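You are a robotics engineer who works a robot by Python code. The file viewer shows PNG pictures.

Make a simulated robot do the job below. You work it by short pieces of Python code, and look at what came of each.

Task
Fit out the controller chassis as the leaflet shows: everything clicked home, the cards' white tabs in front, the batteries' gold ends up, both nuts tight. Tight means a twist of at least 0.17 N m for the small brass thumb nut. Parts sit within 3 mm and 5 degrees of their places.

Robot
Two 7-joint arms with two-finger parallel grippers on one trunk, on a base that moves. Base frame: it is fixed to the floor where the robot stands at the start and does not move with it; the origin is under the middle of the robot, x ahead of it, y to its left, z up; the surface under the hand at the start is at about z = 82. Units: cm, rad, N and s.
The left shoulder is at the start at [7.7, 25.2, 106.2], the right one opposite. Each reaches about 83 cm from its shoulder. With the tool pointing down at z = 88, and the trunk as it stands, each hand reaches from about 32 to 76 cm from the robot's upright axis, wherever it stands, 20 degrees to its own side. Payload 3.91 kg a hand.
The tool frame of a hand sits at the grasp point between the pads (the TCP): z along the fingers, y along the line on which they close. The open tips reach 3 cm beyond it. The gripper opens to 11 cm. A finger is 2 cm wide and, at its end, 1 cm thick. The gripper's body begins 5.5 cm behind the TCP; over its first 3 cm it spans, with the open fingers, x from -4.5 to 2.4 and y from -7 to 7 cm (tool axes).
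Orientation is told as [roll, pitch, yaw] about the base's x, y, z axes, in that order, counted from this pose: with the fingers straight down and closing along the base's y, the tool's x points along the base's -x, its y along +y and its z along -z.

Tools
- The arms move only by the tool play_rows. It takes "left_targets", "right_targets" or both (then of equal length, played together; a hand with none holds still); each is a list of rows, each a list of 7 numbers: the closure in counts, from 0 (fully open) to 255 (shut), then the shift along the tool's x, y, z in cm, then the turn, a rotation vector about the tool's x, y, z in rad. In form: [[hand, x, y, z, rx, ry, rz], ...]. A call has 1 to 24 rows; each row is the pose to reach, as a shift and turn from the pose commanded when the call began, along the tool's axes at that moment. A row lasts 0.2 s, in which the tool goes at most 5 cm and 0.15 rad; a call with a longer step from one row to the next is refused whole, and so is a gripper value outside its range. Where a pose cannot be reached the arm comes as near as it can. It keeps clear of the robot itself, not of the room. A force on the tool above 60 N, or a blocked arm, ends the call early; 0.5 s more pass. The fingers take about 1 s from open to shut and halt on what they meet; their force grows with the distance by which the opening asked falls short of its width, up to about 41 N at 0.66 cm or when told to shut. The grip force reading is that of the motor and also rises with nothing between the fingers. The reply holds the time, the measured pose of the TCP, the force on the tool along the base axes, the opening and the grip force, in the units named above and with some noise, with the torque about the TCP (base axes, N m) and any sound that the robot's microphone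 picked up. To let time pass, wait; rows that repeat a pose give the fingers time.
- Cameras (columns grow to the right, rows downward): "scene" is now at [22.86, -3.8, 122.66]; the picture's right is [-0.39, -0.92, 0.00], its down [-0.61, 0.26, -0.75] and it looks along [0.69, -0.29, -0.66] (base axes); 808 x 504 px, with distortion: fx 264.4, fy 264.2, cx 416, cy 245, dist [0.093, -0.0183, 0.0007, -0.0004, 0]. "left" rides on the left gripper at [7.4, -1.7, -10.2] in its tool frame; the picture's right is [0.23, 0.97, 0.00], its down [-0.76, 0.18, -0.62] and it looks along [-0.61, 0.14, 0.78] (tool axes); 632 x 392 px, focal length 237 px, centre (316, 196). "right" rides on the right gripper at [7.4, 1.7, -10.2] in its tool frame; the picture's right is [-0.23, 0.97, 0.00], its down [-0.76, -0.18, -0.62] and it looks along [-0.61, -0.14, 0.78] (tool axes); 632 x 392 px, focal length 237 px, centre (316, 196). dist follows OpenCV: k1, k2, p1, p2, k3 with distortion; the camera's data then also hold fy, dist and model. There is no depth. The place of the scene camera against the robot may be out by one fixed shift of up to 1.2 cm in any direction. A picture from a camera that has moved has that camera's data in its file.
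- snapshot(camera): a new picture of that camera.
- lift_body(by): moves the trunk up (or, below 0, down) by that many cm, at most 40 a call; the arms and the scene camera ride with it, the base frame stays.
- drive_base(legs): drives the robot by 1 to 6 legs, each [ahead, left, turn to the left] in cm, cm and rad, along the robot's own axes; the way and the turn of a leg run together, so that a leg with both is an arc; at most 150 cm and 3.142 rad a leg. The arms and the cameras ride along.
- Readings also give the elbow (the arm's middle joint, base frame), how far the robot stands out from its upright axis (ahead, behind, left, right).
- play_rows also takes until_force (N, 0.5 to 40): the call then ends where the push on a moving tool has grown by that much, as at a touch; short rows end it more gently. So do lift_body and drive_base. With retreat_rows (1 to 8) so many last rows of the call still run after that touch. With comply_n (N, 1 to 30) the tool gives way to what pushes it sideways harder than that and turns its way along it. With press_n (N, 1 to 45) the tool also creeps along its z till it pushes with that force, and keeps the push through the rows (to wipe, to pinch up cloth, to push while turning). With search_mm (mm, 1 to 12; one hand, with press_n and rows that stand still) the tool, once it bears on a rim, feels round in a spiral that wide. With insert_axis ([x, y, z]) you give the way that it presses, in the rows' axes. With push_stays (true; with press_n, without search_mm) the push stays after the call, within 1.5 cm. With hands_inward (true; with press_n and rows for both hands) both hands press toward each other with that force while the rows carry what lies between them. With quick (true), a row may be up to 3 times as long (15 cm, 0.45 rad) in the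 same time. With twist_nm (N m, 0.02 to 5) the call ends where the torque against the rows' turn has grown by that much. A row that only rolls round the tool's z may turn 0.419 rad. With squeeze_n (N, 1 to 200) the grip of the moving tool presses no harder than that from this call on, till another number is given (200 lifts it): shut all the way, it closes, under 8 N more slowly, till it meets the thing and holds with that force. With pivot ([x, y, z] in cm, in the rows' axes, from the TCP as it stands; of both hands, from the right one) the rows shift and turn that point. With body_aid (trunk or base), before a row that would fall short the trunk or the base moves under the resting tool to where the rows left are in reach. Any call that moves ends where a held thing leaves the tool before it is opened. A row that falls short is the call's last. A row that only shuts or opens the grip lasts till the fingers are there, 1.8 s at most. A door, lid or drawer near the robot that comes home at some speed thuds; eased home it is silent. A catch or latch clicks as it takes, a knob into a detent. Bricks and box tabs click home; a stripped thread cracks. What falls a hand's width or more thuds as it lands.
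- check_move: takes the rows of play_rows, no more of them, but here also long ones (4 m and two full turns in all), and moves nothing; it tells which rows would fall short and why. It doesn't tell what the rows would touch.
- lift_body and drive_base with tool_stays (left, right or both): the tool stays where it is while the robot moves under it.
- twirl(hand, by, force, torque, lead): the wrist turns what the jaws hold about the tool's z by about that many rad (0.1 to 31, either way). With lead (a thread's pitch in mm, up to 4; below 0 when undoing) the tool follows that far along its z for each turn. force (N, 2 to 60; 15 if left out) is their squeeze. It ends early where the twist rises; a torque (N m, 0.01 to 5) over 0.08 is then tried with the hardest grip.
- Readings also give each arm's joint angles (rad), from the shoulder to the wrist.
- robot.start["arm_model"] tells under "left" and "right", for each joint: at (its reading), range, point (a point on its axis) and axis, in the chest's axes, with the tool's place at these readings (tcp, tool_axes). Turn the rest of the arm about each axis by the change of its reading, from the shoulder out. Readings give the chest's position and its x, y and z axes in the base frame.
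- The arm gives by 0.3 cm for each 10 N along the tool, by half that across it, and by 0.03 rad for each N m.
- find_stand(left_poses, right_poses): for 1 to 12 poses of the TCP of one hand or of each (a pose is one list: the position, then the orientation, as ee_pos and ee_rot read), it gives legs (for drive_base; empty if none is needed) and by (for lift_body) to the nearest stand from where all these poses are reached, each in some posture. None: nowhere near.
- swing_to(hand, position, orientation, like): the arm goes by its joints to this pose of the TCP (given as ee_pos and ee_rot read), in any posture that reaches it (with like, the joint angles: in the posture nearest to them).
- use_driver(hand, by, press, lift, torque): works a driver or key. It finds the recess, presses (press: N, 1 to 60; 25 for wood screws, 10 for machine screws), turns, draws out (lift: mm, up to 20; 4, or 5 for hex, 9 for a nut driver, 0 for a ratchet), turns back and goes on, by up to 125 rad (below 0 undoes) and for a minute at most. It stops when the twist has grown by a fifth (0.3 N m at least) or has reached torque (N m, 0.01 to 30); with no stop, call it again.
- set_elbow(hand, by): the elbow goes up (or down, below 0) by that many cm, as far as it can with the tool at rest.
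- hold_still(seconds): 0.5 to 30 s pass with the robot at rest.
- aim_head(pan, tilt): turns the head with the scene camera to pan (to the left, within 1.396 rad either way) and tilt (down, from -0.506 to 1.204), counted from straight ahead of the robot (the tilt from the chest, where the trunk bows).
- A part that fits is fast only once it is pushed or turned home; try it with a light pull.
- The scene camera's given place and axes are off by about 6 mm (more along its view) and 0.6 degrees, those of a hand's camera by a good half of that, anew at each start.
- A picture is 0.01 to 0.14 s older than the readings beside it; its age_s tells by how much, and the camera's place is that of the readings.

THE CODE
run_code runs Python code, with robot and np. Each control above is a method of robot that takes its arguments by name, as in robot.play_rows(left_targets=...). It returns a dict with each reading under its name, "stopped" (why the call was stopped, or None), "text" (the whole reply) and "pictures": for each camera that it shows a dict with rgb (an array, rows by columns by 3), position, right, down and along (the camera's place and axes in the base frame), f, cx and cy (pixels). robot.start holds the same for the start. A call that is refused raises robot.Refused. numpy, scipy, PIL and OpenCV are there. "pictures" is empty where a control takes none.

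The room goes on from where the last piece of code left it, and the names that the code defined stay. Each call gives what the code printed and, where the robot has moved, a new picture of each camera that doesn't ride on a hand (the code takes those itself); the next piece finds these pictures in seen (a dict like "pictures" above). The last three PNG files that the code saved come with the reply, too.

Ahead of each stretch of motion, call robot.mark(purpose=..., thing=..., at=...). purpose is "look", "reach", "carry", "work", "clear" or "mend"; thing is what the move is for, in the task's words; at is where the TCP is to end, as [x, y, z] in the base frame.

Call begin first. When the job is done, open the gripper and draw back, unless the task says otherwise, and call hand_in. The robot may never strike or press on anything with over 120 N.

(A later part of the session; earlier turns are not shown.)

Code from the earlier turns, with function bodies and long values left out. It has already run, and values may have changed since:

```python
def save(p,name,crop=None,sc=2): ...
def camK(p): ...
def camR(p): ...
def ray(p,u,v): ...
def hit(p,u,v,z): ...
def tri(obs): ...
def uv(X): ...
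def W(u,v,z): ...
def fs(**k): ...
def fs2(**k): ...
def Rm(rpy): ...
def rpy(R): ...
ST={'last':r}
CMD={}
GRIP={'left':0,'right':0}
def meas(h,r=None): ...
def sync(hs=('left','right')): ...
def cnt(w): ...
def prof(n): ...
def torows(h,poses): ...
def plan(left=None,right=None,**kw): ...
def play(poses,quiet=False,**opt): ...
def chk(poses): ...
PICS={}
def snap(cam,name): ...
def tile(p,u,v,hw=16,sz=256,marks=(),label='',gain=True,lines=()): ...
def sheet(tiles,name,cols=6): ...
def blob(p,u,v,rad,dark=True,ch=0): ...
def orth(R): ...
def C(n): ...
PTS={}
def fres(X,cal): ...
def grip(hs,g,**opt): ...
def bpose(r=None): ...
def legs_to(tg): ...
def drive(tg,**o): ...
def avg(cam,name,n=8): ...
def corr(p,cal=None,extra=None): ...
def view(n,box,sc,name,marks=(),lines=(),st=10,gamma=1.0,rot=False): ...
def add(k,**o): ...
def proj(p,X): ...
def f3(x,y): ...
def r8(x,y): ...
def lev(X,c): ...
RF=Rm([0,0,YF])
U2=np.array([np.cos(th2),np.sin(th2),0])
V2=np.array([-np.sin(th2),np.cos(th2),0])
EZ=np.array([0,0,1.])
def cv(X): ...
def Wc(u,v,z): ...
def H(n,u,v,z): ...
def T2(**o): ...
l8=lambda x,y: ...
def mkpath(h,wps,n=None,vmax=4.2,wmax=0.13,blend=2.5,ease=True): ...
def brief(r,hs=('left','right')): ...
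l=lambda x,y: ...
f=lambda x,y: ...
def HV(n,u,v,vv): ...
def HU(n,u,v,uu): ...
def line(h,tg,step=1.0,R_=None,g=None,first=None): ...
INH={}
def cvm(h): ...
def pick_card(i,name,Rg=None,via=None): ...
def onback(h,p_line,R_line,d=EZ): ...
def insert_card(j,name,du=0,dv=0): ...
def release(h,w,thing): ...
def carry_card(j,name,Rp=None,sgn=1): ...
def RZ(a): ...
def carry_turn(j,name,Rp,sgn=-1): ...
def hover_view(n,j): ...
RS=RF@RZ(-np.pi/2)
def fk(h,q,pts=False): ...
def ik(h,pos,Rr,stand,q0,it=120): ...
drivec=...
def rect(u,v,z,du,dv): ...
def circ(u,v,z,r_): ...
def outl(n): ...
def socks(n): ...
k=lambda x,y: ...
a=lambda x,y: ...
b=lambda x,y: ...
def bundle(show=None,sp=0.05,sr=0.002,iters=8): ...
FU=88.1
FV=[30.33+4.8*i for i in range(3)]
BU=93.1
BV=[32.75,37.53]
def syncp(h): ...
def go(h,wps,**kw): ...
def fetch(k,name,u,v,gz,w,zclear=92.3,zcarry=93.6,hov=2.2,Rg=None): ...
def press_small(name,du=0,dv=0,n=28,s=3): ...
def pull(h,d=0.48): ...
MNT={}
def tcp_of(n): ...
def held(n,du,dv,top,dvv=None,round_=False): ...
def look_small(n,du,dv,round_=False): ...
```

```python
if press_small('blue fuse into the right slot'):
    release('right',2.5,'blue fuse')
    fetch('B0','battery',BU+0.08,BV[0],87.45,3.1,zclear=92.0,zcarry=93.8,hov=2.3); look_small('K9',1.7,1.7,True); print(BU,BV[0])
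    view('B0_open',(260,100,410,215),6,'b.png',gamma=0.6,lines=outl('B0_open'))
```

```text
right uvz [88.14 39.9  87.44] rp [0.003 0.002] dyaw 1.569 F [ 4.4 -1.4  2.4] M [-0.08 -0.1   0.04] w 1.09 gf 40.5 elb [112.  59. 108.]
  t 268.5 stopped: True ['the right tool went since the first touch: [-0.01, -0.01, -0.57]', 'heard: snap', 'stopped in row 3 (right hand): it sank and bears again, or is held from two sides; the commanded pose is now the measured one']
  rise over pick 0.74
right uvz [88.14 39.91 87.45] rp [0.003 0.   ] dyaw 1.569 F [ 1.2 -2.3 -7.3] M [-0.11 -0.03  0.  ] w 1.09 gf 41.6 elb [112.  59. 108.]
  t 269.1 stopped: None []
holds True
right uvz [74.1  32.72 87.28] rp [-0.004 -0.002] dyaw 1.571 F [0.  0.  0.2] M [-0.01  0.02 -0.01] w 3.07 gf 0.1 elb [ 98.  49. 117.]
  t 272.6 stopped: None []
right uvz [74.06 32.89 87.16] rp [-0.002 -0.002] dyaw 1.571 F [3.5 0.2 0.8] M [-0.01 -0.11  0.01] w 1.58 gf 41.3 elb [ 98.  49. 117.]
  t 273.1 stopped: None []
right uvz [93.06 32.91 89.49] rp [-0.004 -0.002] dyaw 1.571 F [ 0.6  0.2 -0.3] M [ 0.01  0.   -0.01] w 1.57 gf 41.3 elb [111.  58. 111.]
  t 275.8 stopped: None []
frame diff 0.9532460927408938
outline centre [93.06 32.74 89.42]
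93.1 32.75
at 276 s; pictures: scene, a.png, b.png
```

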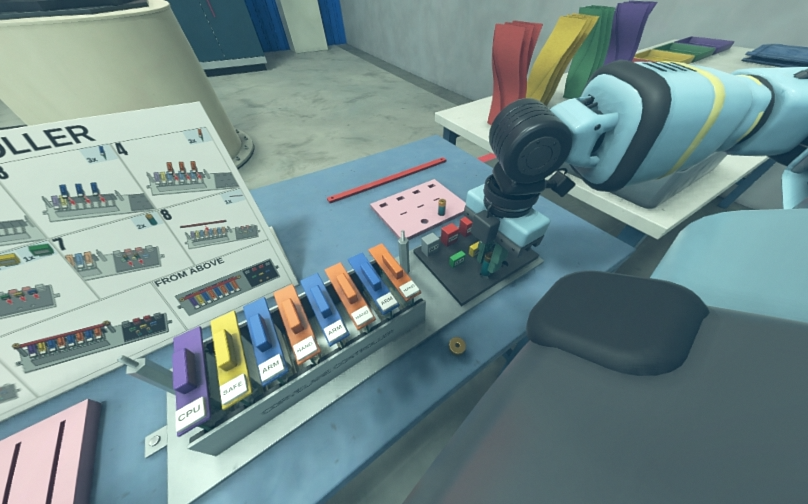

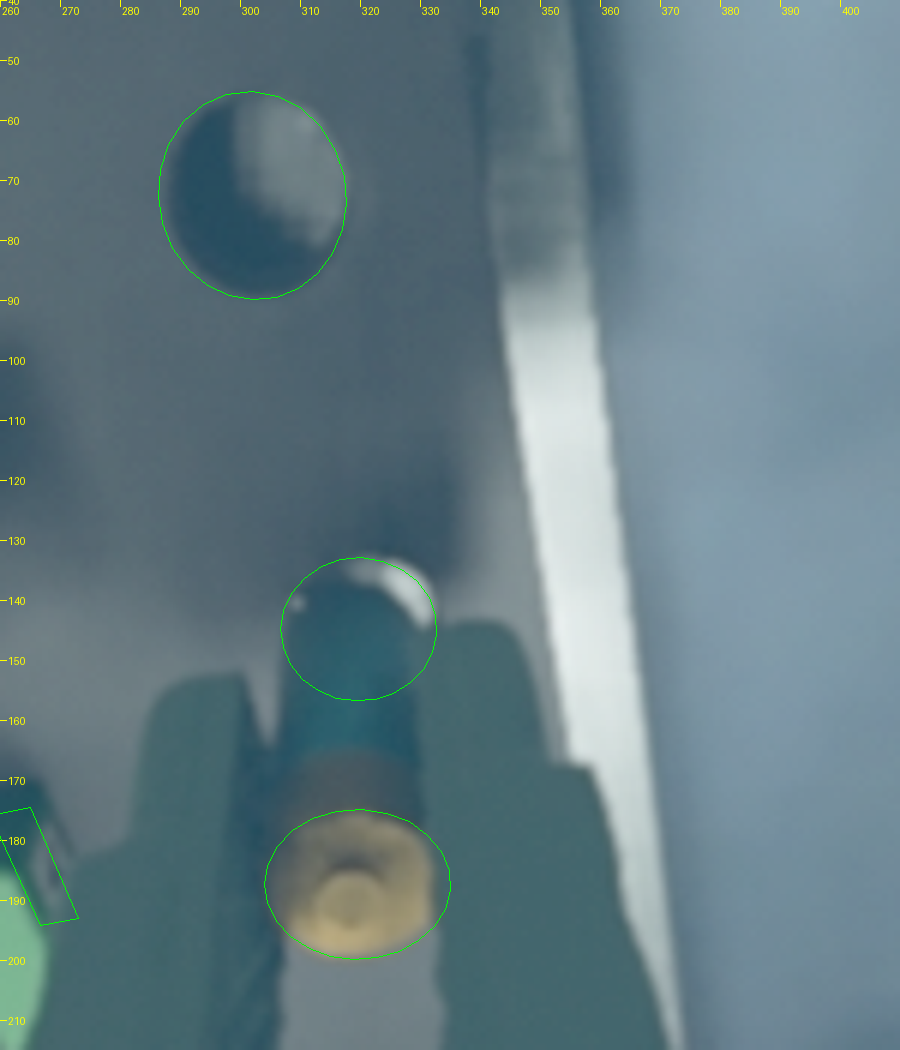

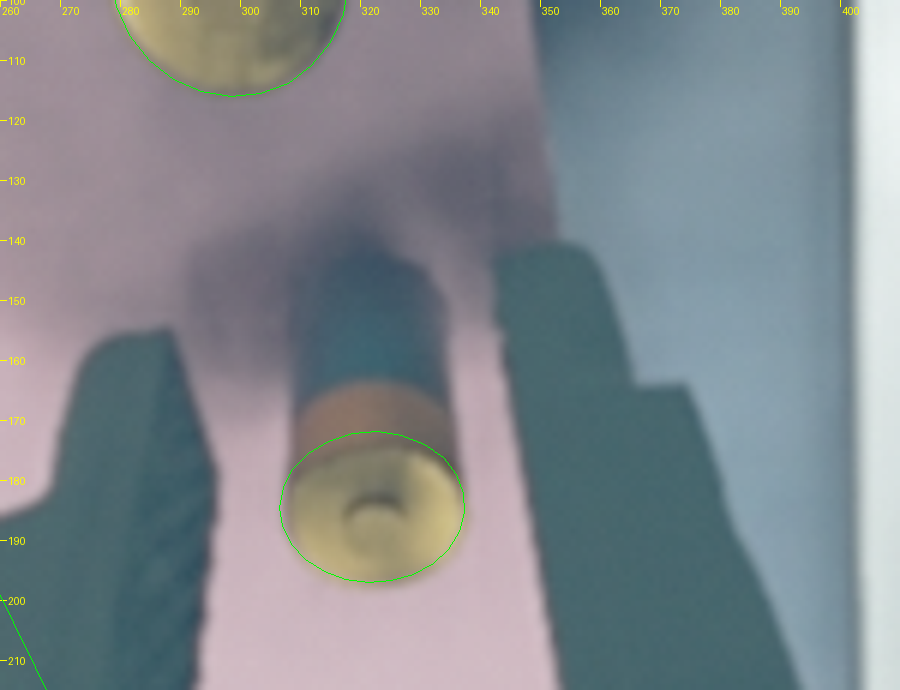

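```python
if press_small('battery into the left round socket'):
    release('right',3.1,'battery')
    fetch('B1','battery',BU+0.1,BV[1],87.45,3.1,zclear=92.2,zcarry=93.8,hov=2.3); look_small('K10',1.65,1.65,True); print(BU,BV[1])
```

```text
right uvz [93.17 32.84 88.01] rp [-0.003  0.007] dyaw 1.569 F [ 1.9 -0.2  3.9] M [-0.04 -0.06  0.02] w 1.57 gf 40.9 elb [110.  58. 111.]
  t 279.8 stopped: True ['the right tool went since the first touch: [0.0, -0.04, -0.54]', 'heard: snap', 'stopped in row 3 (right hand): it sank and bears again, or is held from two sides; the commanded pose is now the measured one']
  rise over pick 0.85
right uvz [93.08 32.77 88.25] rp [0.002 0.002] dyaw 1.570 F [ 0.7 -2.2 -6.7] M [-0.12 -0.04 -0.01] w 1.57 gf 41.1 elb [111.  58. 111.]
  t 280.5 stopped: None []
holds False
at 281 s; pictures: scene
```

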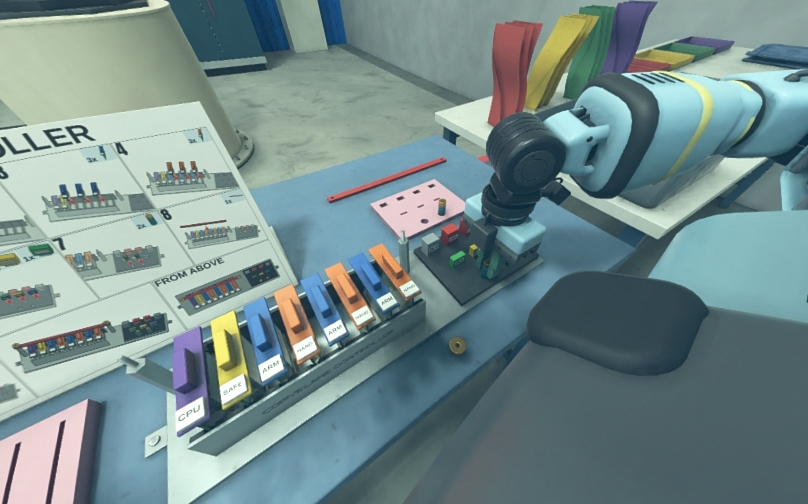

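```python
snap('right','K9b'); avg('right','K9b',2); snap('scene','K9bs')
for n in('B0_open','B0_shut','K9','K9b','K0a','K0b','K2'): print(n,cv(tcp_of(n)[0]).round(2),cv(PICS[n]['state']['right_ee_pos']).round(2))
view('K9b',(260,40,410,215),6,'a.png',gamma=0.6,lines=socks('K9b')+held('K9b',1.65,1.65,INH['top'],round_=True))
view('B0_shut',(260,40,410,215),6,'b.png',gamma=0.6,lines=outl('B0_shut'))
```

```text
frame diff 5.3982054055799535
B0_open [73.95 32.84 87.32] [74.1  32.72 87.28]
B0_shut [74.16 32.79 87.23] [74.06 32.89 87.16]
K9 [93.06 32.96 89.42] [93.06 32.91 89.49]
K9b [93.15 32.8  88.19] [93.08 32.77 88.25]
K0a [63.75 27.7  87.76] [63.88 27.83 87.72]
K0b [63.74 27.69 87.75] [63.87 27.81 87.72]
K2 [82.69 27.9  88.35] [82.75 27.9  88.45]
at 281 s; pictures: a.png, b.png
```

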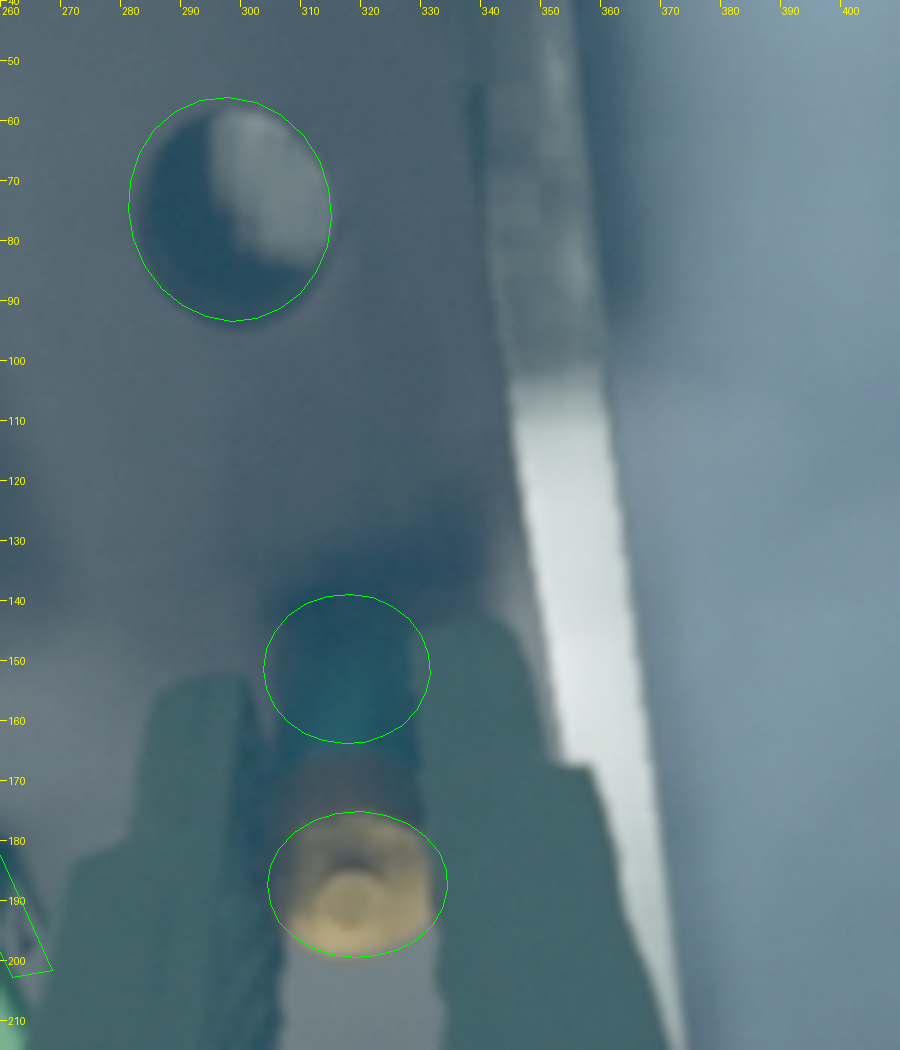

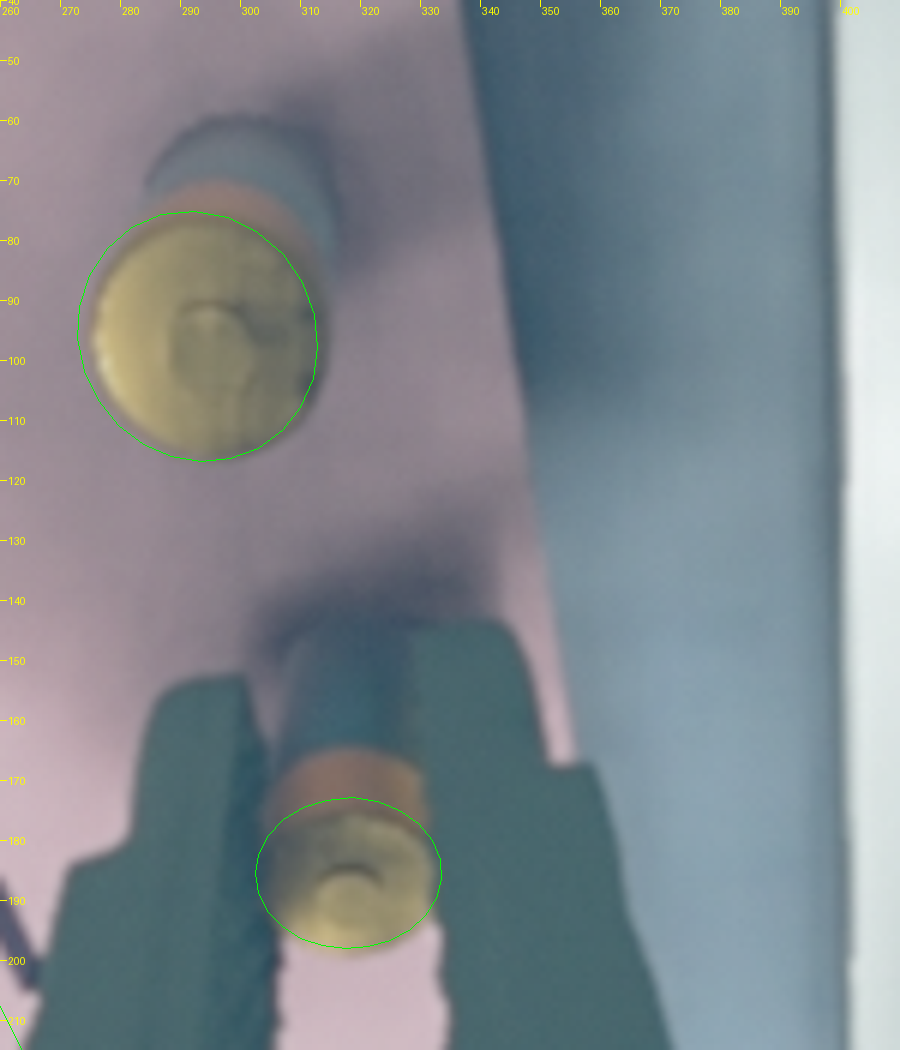

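```python
robot.mark(purpose='mend',thing='battery in the left round socket',at=list(Wc(BU,BV[0],89.3)))
c0,Rr=CMD['right']
r=play(line('right',c0+EZ*1.0,0.25),until_force=6)
snap('right','K9c'); print(cv(tcp_of('K9c')[0]).round(2))
view('K9c',(260,40,410,215),6,'a.png',gamma=0.6,lines=socks('K9c')+held('K9c',1.65,1.65,INH['top'],round_=True))
```

```text
right uvz [93.07 32.92 89.46] rp [-0.006  0.009] dyaw 1.571 F [-0.1  0.2  0.9] M [-0.02  0.01  0.01] w 1.57 gf 40.8 elb [111.  58. 111.]
  t 281.7 stopped: None ['heard: pop']
[93.03 32.93 89.31]
at 282 s; pictures: scene, a.png
```

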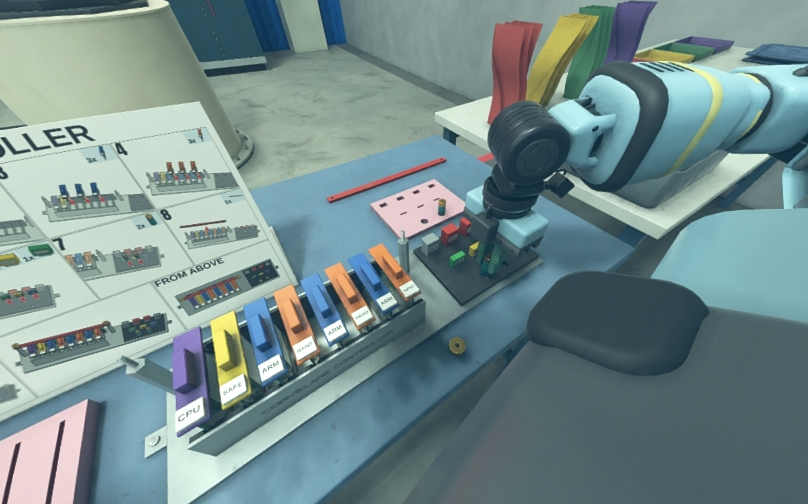

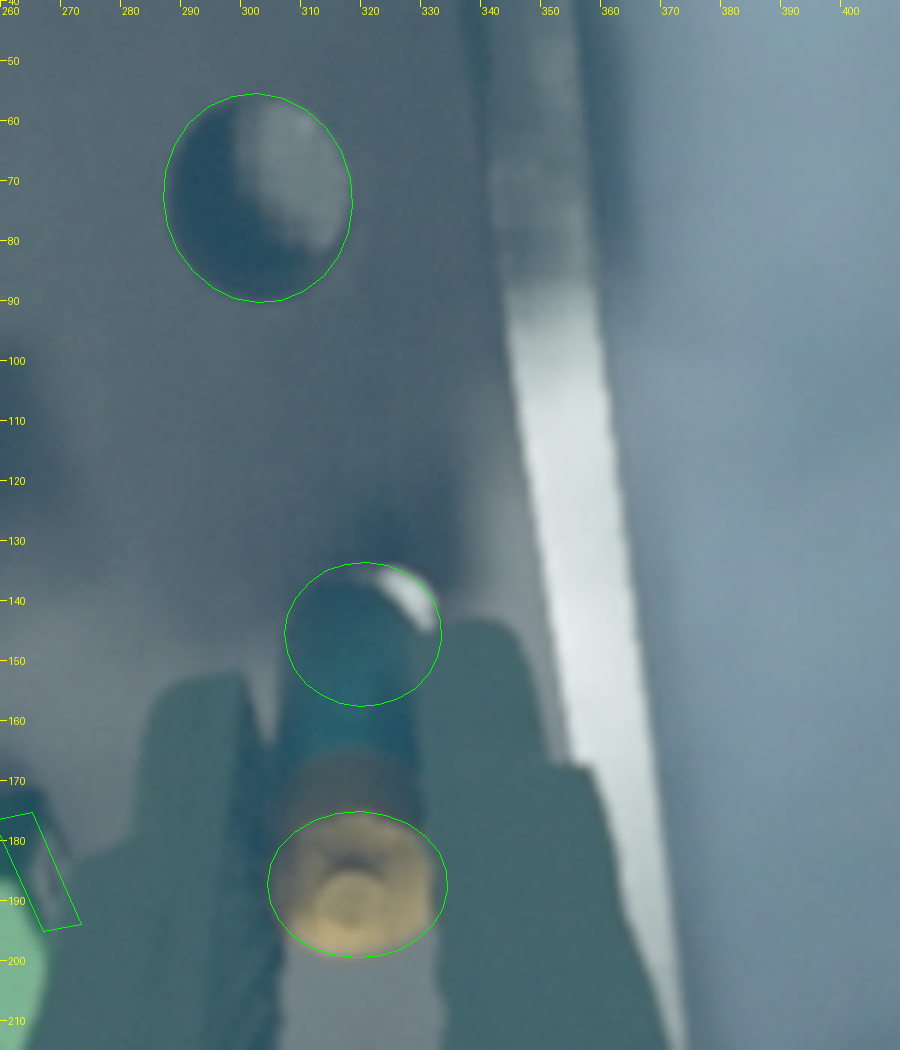

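```python
def press_small(name,du=0,dv=0,n=28,s=3,pd=0.48,pic=None,purpose='work'):
    h='right'; c=cvm(h); robot.mark(purpose=purpose,thing=name,at=list(Wc(c[0]+du,c[1]+dv,INH['z']+0.75)))
    if abs(du)+abs(dv)>0.06:
        c0,Rr=CMD[h]; play({h:[(c0+U2*du+V2*dv-EZ*0.3,Rr,255)]})
    r=robot.play_rows(right_targets=[[255,0,0,0,0,0,0]]*3,press_n=n,search_mm=s); ST['last']=r; sync([h])
    brief(dict(r,stopped=bool(r['stopped'])),[h]); print('  rise over pick',round(cvm(h)[2]-INH['z'],2))
    if pic: snap(h,pic+'a'); print(cv(tcp_of(pic+'a')[0]).round(2))
    ok='snap' in r['text'] and pull(h,pd)
    if pic: snap(h,pic+'b'); print(cv(tcp_of(pic+'b')[0]).round(2))
    return ok
ok=press_small('battery into the left round socket',du=0.08,pd=0.27,pic='K9d',purpose='mend')
sheet([tile(PICS[n],330,130,hw=90,sz=630) for n in('K9da','K9db','K9b')],'a.png',3)
```

```text
right uvz [93.09 32.84 89.09] rp [-0.004  0.009] dyaw 1.571 F [-0.7  0.2 -1.5] M [-0.01  0.02  0.04] w 1.57 gf 40.8 elb [111.  58. 111.]
  t 282.3 stopped: None []
right uvz [93.19 32.77 88.08] rp [-0.002  0.006] dyaw 1.571 F [ 1.  -0.4  4.3] M [-0.03 -0.09  0.01] w 1.57 gf 41.3 elb [110.  58. 111.]
  t 285.9 stopped: True ['the right tool went since the first touch: [0.01, 0.0, -0.55]', 'heard: snap', 'stopped in row 3 (right hand): it sank and bears again, or is held from two sides; the commanded pose is now the measured one']
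  rise over pick 0.92
[93.16 32.85 88.11]
right uvz [93.19 32.78 88.08] rp [-0.002  0.006] dyaw 1.571 F [ 1.  -2.1 -3.2] M [-0.05 -0.11  0.04] w 1.57 gf 41.4 elb [110.  58. 111.]
  t 286.3 stopped: None []
holds True
[93.15 32.87 88.1 ]
at 286 s; pictures: scene, a.png
```

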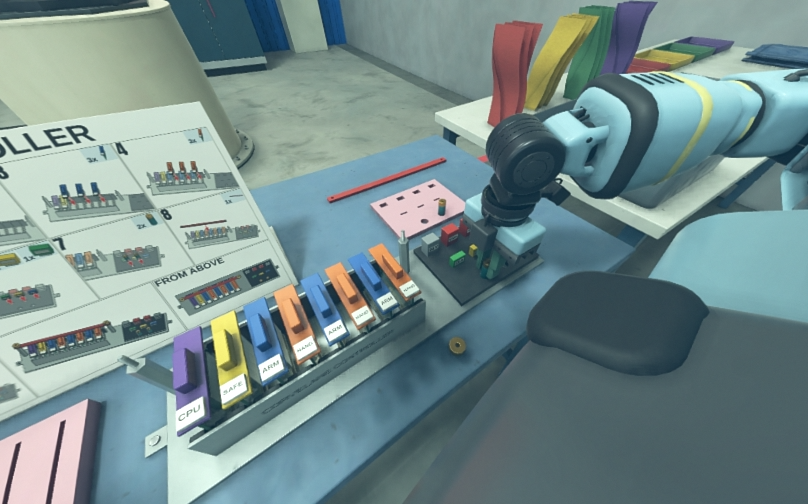

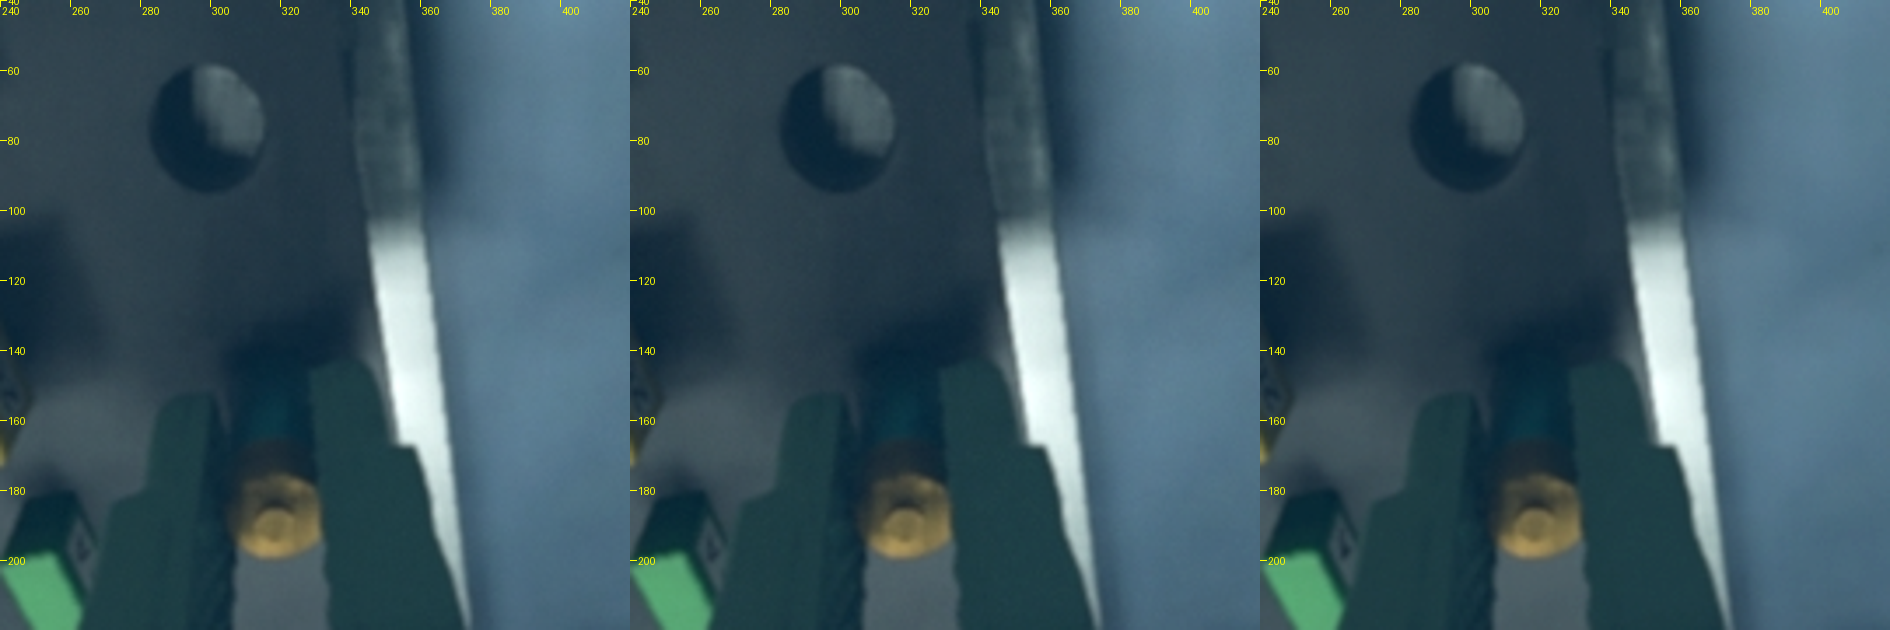

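```python
release('right',3.1,'battery')
fetch('B1','battery',BU+0.1,BV[1],87.45,3.1,zclear=92.3,zcarry=93.8,hov=2.4); look_small('K10',1.65,1.65,True); print(BU,BV[1])
```

```text
right uvz [73.97 37.47 87.41] rp [-0.004  0.004] dyaw 1.571 F [-0.5  1.4 -1. ] M [-0.    0.01  0.02] w 3.06 gf 0.1 elb [100.  51. 117.]
  t 289.5 stopped: None []
right uvz [74.03 37.56 87.42] rp [0.    0.004] dyaw 1.571 F [ 1.9 -1.   0.2] M [-0.05 -0.09  0.  ] w 1.58 gf 41.3 elb [100.  51. 117.]
  t 290.2 stopped: None []
right uvz [93.1  37.61 89.71] rp [-0.002 -0.002] dyaw 1.572 F [ 0.3 -1.7 -0.3] M [-0.01 -0.   -0.03] w 1.57 gf 41.3 elb [115.  59. 104.]
  t 292.8 stopped: None []
frame diff 3.784018987341772
outline centre [93.13 37.51 89.76]
93.1 37.53
at 293 s; pictures: scene, a.png
```

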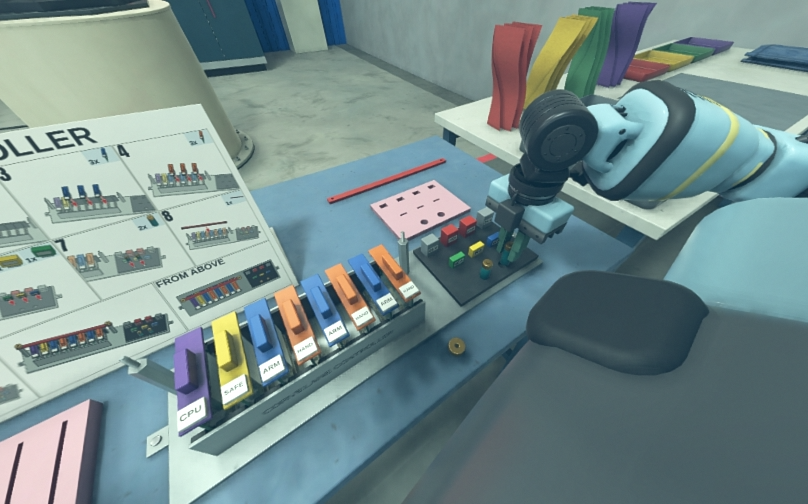

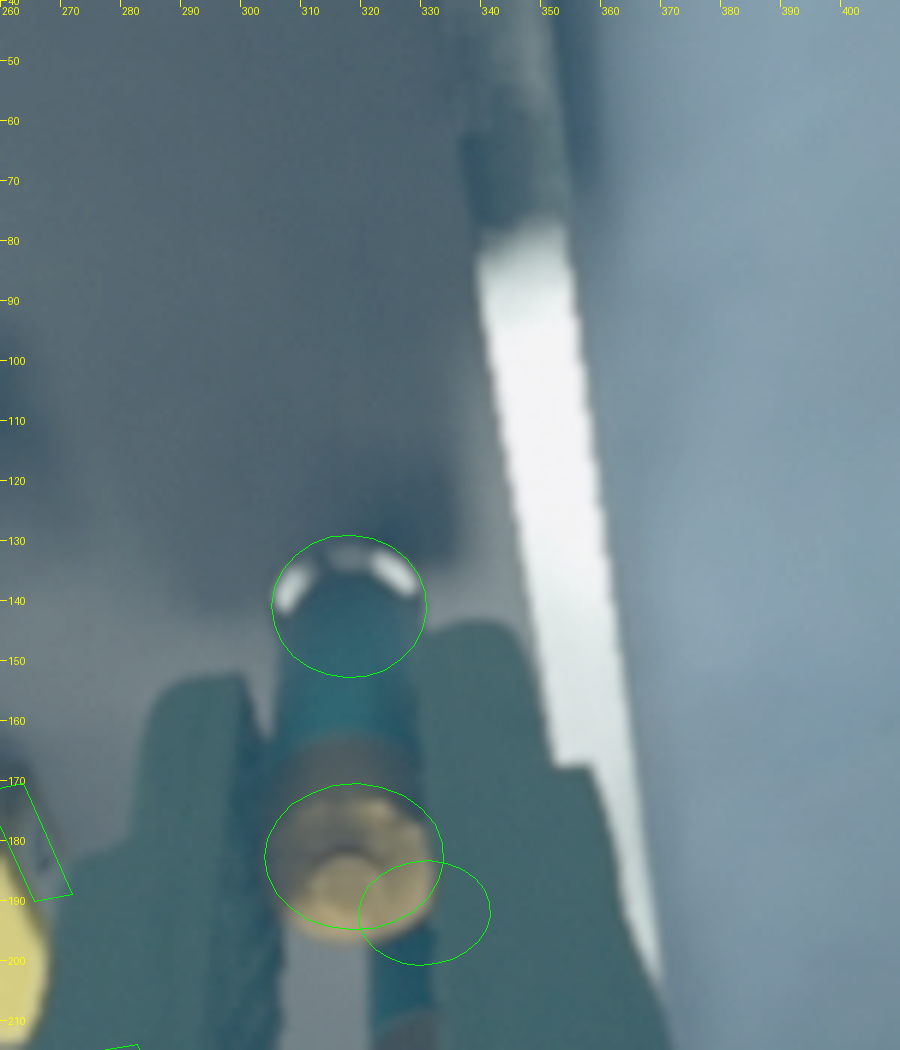

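```python
ok=press_small('battery into the right round socket',pd=0.3,pic='K10')
if ok: release('right',3.6,'battery')
st=ST['last']; CA=orth(np.array(st['chest axes']).T); CP=np.array(st['chest position']); Pb,hb=bpose(); CAl=RZ(-hb)@CA; CPl=RZ(-hb)@(CP-Pb); print(CPl)
def ev(h,t,Rr,stand):
    q,e,mg,j,el=ik(h,Wc(*t),Rr,stand,st[h+'_joint angles'],60); return (('j%d %.2f'%(j,mg)) if e<0.05 else 'X%.1f'%e)+' j4=%.2f'%q[3]
for stand in [(129,1,0.33),(128,1,0.33),(129,0,0.38),(127,0,0.3)]: print(stand,ev('right',(53.7,36.1,85.3),RS,stand),ev('right',(53.7,36.1,90),RS,stand))
for stand in [(140,-8,0.25),(140,-5,0.25),(140,-8,0.15),(139,-10,0.15),(141,-4,0.2)]:
    print(stand,'barP',ev('right',(83.6,4.4,94.3),RS,stand),ev('right',(83.6,4.4,99),RS,stand),'nutR',ev('right',(100.3,20.2,85.4),RF,stand),'postR',ev('right',(83.6,21.4,96),RF,stand),'nutL',ev('left',(100.6,-17.8,85.4),RF,stand),'postL',ev('left',(83.6,-12.7,98),RF,stand))
```

```text
right uvz [93.2  37.48 88.02] rp [0.001 0.009] dyaw 1.573 F [ 0.8 -1.1  2.8] M [-0.03 -0.06  0.  ] w 1.57 gf 40.7 elb [115.  59. 104.]
  t 297.2 stopped: True ['the right tool went since the first touch: [-0.03, -0.06, -0.54]', 'heard: snap', 'stopped in row 3 (right hand): it sank and bears again, or is held from two sides; the commanded pose is now the measured one']
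  rise over pick 0.6
[93.15 37.54 88.07]
right uvz [93.19 37.49 88.03] rp [0.001 0.007] dyaw 1.573 F [ 1.2 -1.5 -4.7] M [-0.1  -0.06 -0.01] w 1.57 gf 40.9 elb [115.  59. 104.]
  t 297.8 stopped: None []
holds True
[93.15 37.55 88.08]
[  5.793  -0.453 108.58 ]
(129, 1, 0.33) j2 0.26 j4=0.77 j2 0.27 j4=0.78
(128, 1, 0.33) j2 0.30 j4=0.87 j2 0.31 j4=0.88
(129, 0, 0.38) j2 0.37 j4=0.84 j2 0.37 j4=0.84
(127, 0, 0.3) j2 0.29 j4=0.89 j2 0.30 j4=0.89
(140, -8, 0.25) barP j2 0.17 j4=1.80 j2 0.17 j4=1.76 nutR j4 0.04 j4=2.47 postR j2 0.51 j4=1.82 nutL j6 0.55 j4=1.93 postL j2 0.25 j4=0.94
(140, -5, 0.25) barP j2 0.10 j4=1.76 j2 0.09 j4=1.72 nutR j4 0.03 j4=2.48 postR j2 0.46 j4=1.84 nutL j4 0.54 j4=1.97 postL j2 0.34 j4=1.02
(140, -8, 0.15) barP X0.1 j4=1.68 X0.2 j4=1.64 nutR j4 0.12 j4=2.39 postR j2 0.38 j4=1.73 nutL j4 0.49 j4=2.03 postL j6 0.39 j4=1.13
(139, -10, 0.15) barP j2 0.08 j4=1.75 j2 0.07 j4=1.71 nutR j4 0.10 j4=2.42 postR j2 0.43 j4=1.76 nutL j4 0.49 j4=2.03 postL j6 0.39 j4=1.14
(141, -4, 0.2) barP X0.7 j4=1.65 X0.9 j4=1.61 nutR j4 0.10 j4=2.41 postR j2 0.37 j4=1.75 nutL j4 0.52 j4=2.00 postL j6 0.38 j4=1.07
at 299 s; pictures: scene
```

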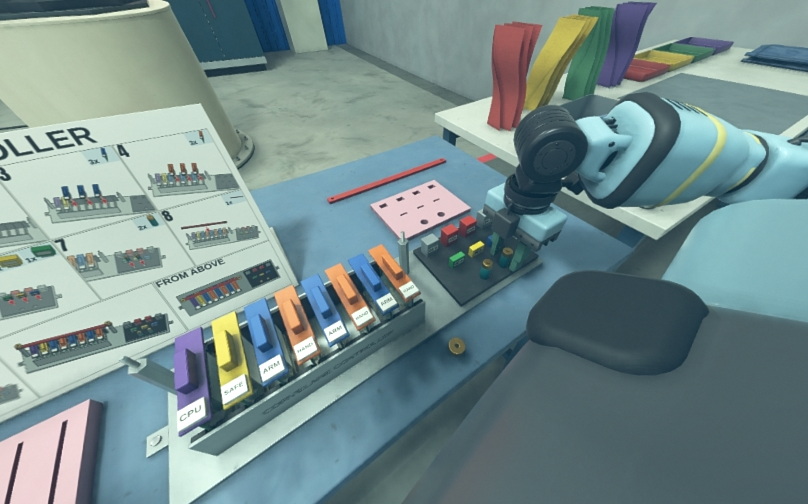

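```python
print(ev('right',(83.6,4.4,94.3),RS,(129,0,0.38)),ev('left',(100.6,-17.8,85.4),RF,(129,0,0.38)),ev('left',(83.6,-12.7,96),RF,(129,0,0.38)))
c=cv(CMD['right'][0]); g=cnt(3.6)
robot.mark(purpose='reach',thing='red retaining bar',at=list(Wc(53.7,36.1,85.3)))
go('right',[(Wc(c[0],c[1],92.8),RS,g,2.5),(Wc(68,37,93),RS,g)],blend=2)
snap('right','M0'); avg('scene','M0s',2)
r=drivec(129,0,0.38,tool_stays='right')
ST['last']=robot.aim_head(pan=-0.55,tilt=0.8)
go('right',[(Wc(53.7,36.1,89.5),RS,g)])
snap('right','M1'); avg('right','M1',2); avg('scene','M1s',3)
view('M0s',(390,190,560,310),8,'b.png',gamma=0.8)
bl=lambda n:[proj(C(n),rect(53.71,36.1,82.72,2.2,36.7))]
view('M1',(160,0,480,260),4,'a.png',gamma=0.7,lines=bl('M1'))
```

```text
j2 0.21 j4=2.22 j4 0.21 j4=2.30 j6 0.45 j4=1.56
right uvz [67.79 36.93 93.14] rp [-0.002 -0.001] dyaw 1.575 F [ 0.1 -0.7  0.4] M [0.   0.04 0.  ] w 3.55 gf 0.0 elb [ 97.  46. 118.]
  t 301.2 stopped: None []
frame diff 0.8657170032479439
[[4.35, 1.37, 0.21]]
base uv [128.935  -0.853] hd -2.780185307179586 stands out [49.6, 30.9, 58.9, 65.3]
left uvz [101.71 -36.73  99.81] rp [-0.002 -0.004] dyaw 0.374 F [ 0.5 -0.2  0.2] M [-0.01 -0.   -0.02] w 3.98 gf 0.1 elb [125. -57. 116.]
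right uvz [67.79 36.98 93.03] rp [-0.002 -0.006] dyaw 1.571 F [ 1.   0.2 -0.3] M [-0.01 -0.05 -0.01] w 3.55 gf 0.1 elb [ 96.  50. 112.]
  t 303.4 stopped: None []
right uvz [53.81 36.06 89.26] rp [ 0.004 -0.006] dyaw 1.573 F [-0.3 -0.3 -0.2] M [-0.01 -0.01  0.  ] w 3.55 gf 0.0 elb [ 84.  37. 114.]
  t 305.9 stopped: None []
frame diff 2.550873751399294
frame diff 0.8677052229032427
at 306 s; pictures: scene, b.png, a.png
```

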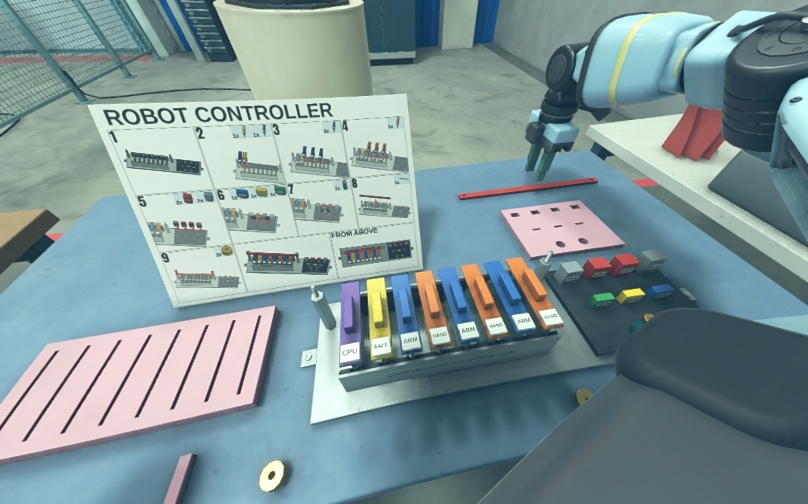

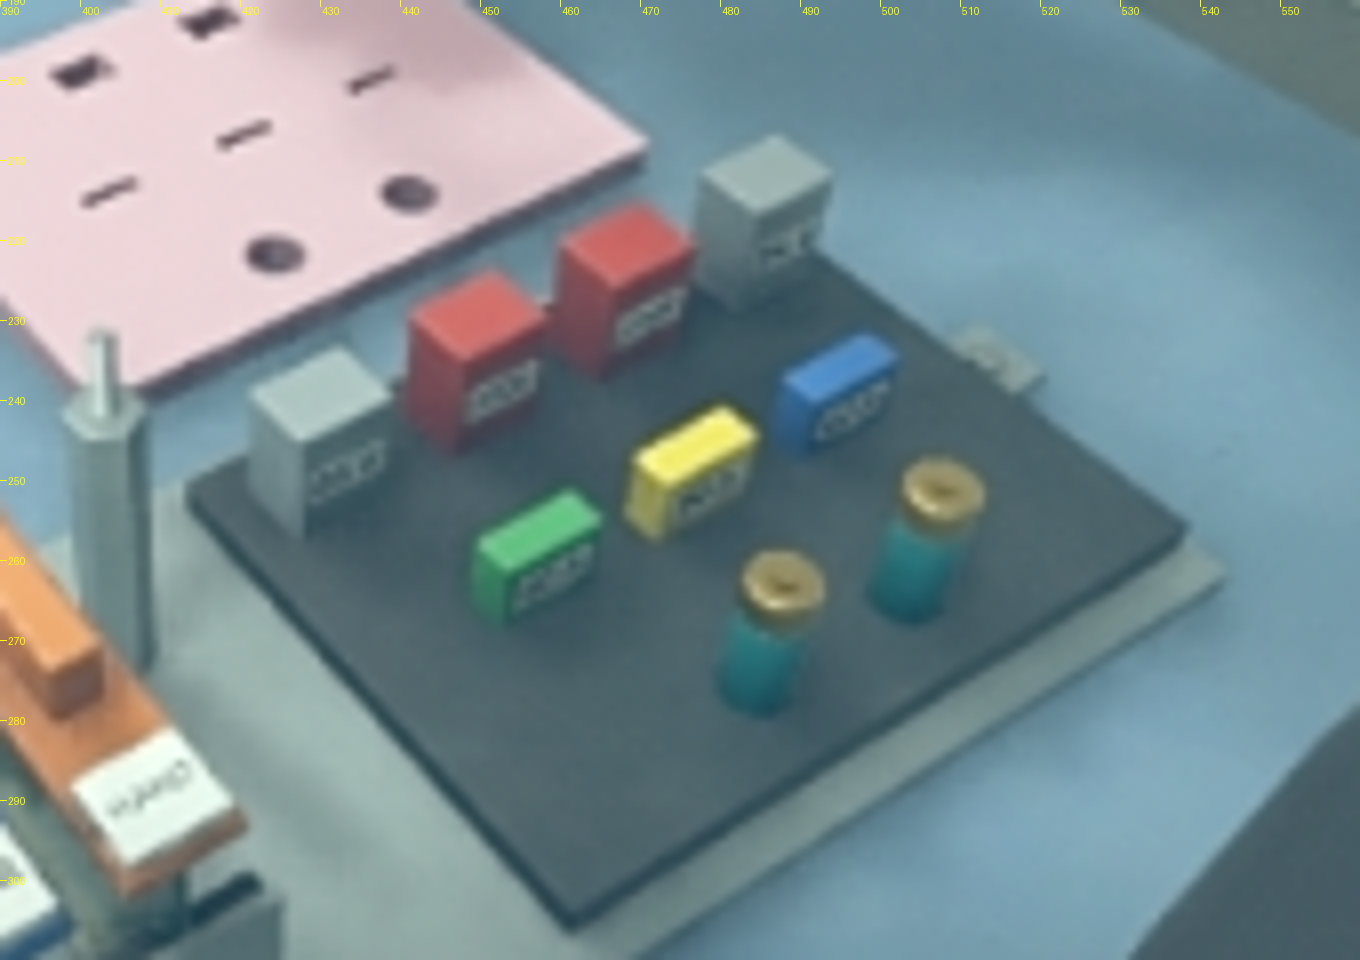

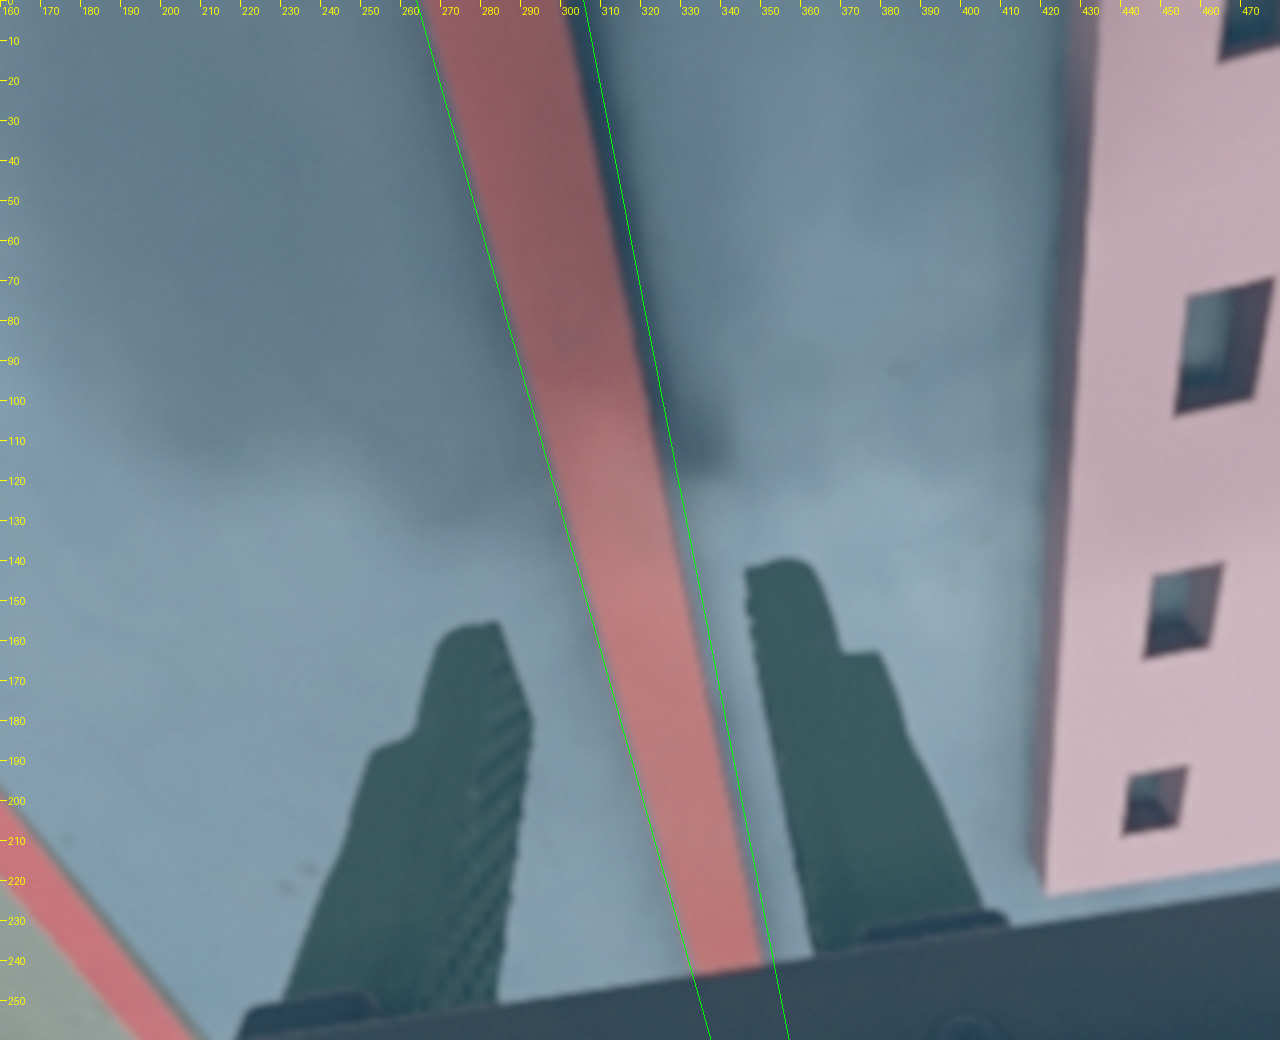

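```python
T=[]
for n in('M1s','F9','F3'):
    for k in('barR','barL'):
        q=proj(C(n),PTS[k])[0]; b_=blob(PICS[n],*q,2.6); print(n,k,H(n,*b_,82.71).round(2)); T.append(tile(PICS[n],*q,hw=10,sz=300,marks=[q,b_],label=n+k))
for n in('M1s','F9','F8'):
    for k in('studL','studR'):
        q=proj(C(n),PTS[k])[0]; T.append(tile(PICS[n],q[0],q[1]+4,hw=12,sz=300,marks=[q],label=n+k))
for n,k in(('L8','studL'),('L20','studL'),('R8','studR'),('H7','studR'),('L11','studL')):
    q=proj(C(n),PTS[k])[0]; print(n,q); T.append(tile(PICS[n],q[0],q[1],hw=22,sz=300,marks=[q],label=n+k))
sheet(T,'a.png',6)
for y in(20,120,230):
    row=np.asarray(PICS['M1']['rgb']).astype(float)[y]; red=row[:,0]-row[:,2]; x=np.arange(250,362); m=red[x]>(red[x].max()+np.median(red[x[:10]]))/2; xs=x[m]
    print(H('M1',xs[0],y+.5,82.71).round(2),H('M1',xs[-1]+1,y+.5,82.71).round(2))
print(cv(tcp_of('M1')[0]))
```

```text
M1s barR [53.72 19.05 82.71]
M1s barL [55.25 52.27 82.71]
F9 barR [55.19 18.6  82.71]
F9 barL [55.32 52.34 82.71]
F3 barR [53.69 19.05 82.71]
F3 barL [53.76 53.22 82.71]
L8 [ 21.18  119.262]
L20 [242.981 203.179]
R8 [517.349 150.072]
H7 [446.034  98.051]
L11 [356.922 183.143]
[52.67 43.51 82.71] [54.53 43.09 82.71]
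[52.67 37.63 82.71] [54.54 37.2  82.71]
[52.68 25.92 82.71] [54.46 25.51 82.71]
[53.728 36.19  89.42 ]
at 306 s; pictures: a.png
```

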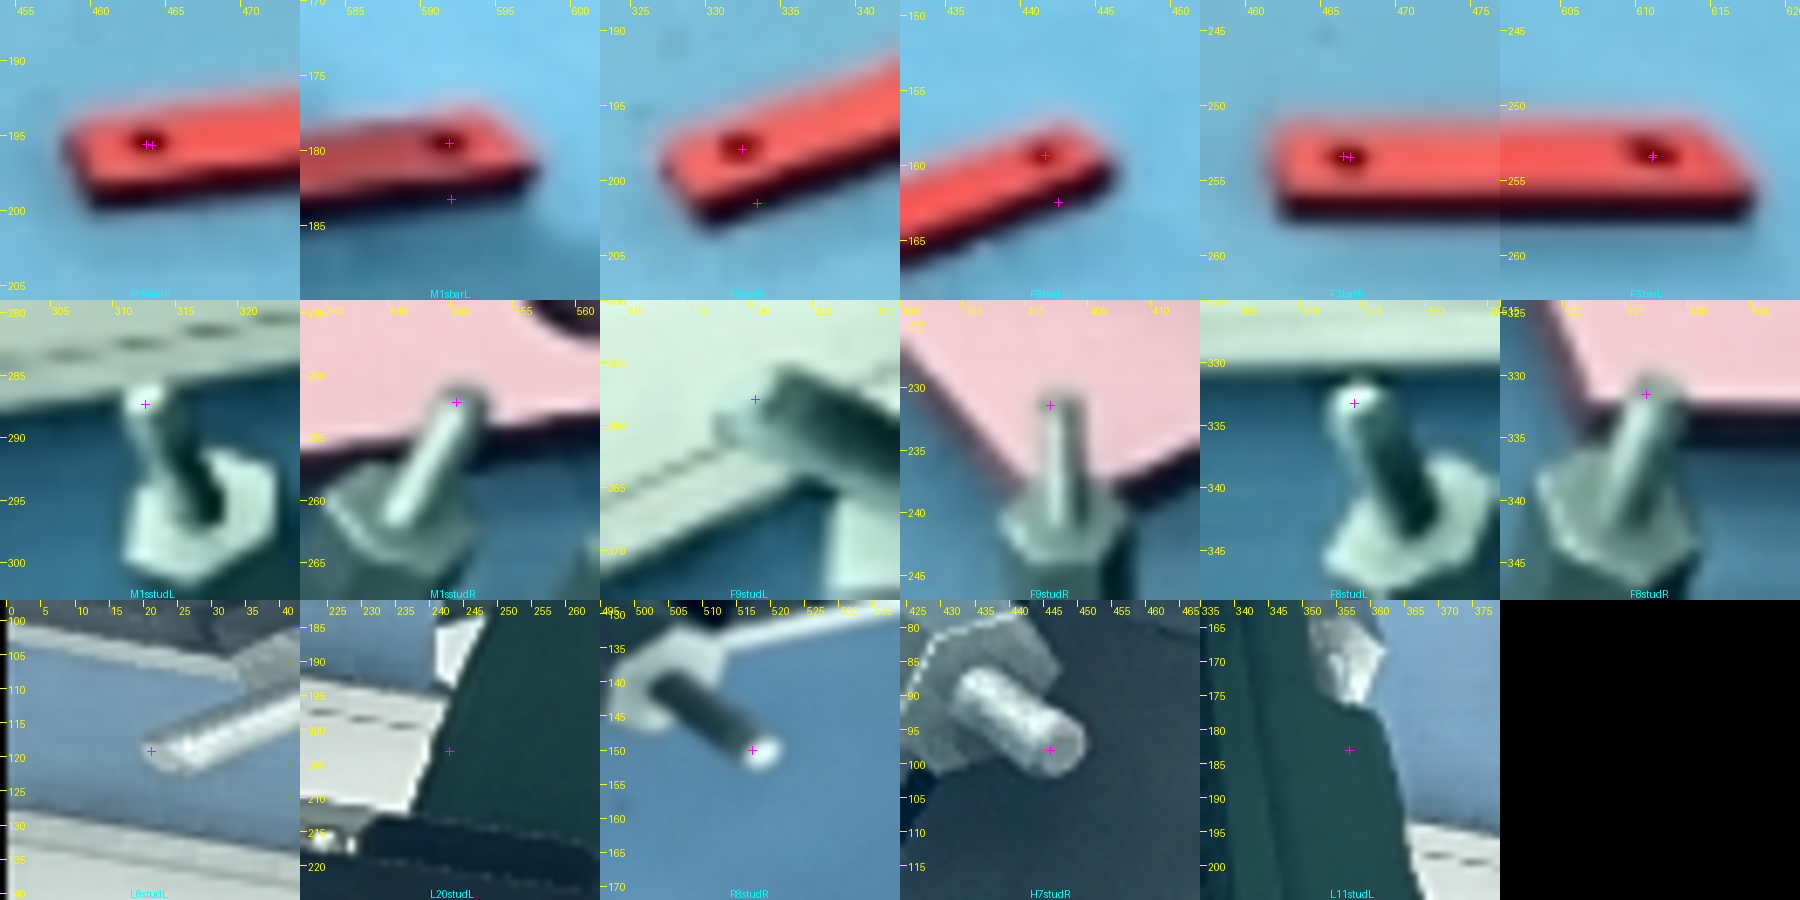

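```python
syncp('right'); c0=CMD['right'][0]-U2*0.14-V2*0.0; g=GRIP['right']
zl=[88.9,88.4,87.9,87.4,86.9,86.4,86.0,85.7,85.5,85.35,85.2,85.05,84.9,84.75]
r=play({'right':[(np.r_[c0[:2],z],RS,g) for z in zl]},until_force=3)
if r['stopped']: onback('right',c0,RS)
snap('right','M2'); print(cv(tcp_of('M2')[0]))
r=grip(['right'],255); snap('right','M3'); avg('scene','M3s',2); print(cv(tcp_of('M3')[0]))
view('M3',(240,60,400,250),5,'a.png',gamma=0.7)
```

```text
right uvz [53.77 36.23 84.94] rp [ 0.    -0.004] dyaw 1.572 F [0.5 0.3 1.7] M [-0.03  0.01 -0.01] w 3.55 gf 0.0 elb [ 83.  37. 112.]
  t 309.1 stopped: None []
[53.692 36.245 85.075]
right uvz [53.76 36.18 84.95] rp [0.    0.005] dyaw 1.571 F [-1.1  0.5  2.8] M [-0.02  0.05  0.  ] w 1.7 gf 41.2 elb [ 84.  36. 112.]
  t 309.9 stopped: None []
frame diff 0.8661729268164912
[53.598 36.25  85.02 ]
at 310 s; pictures: scene, a.png
```

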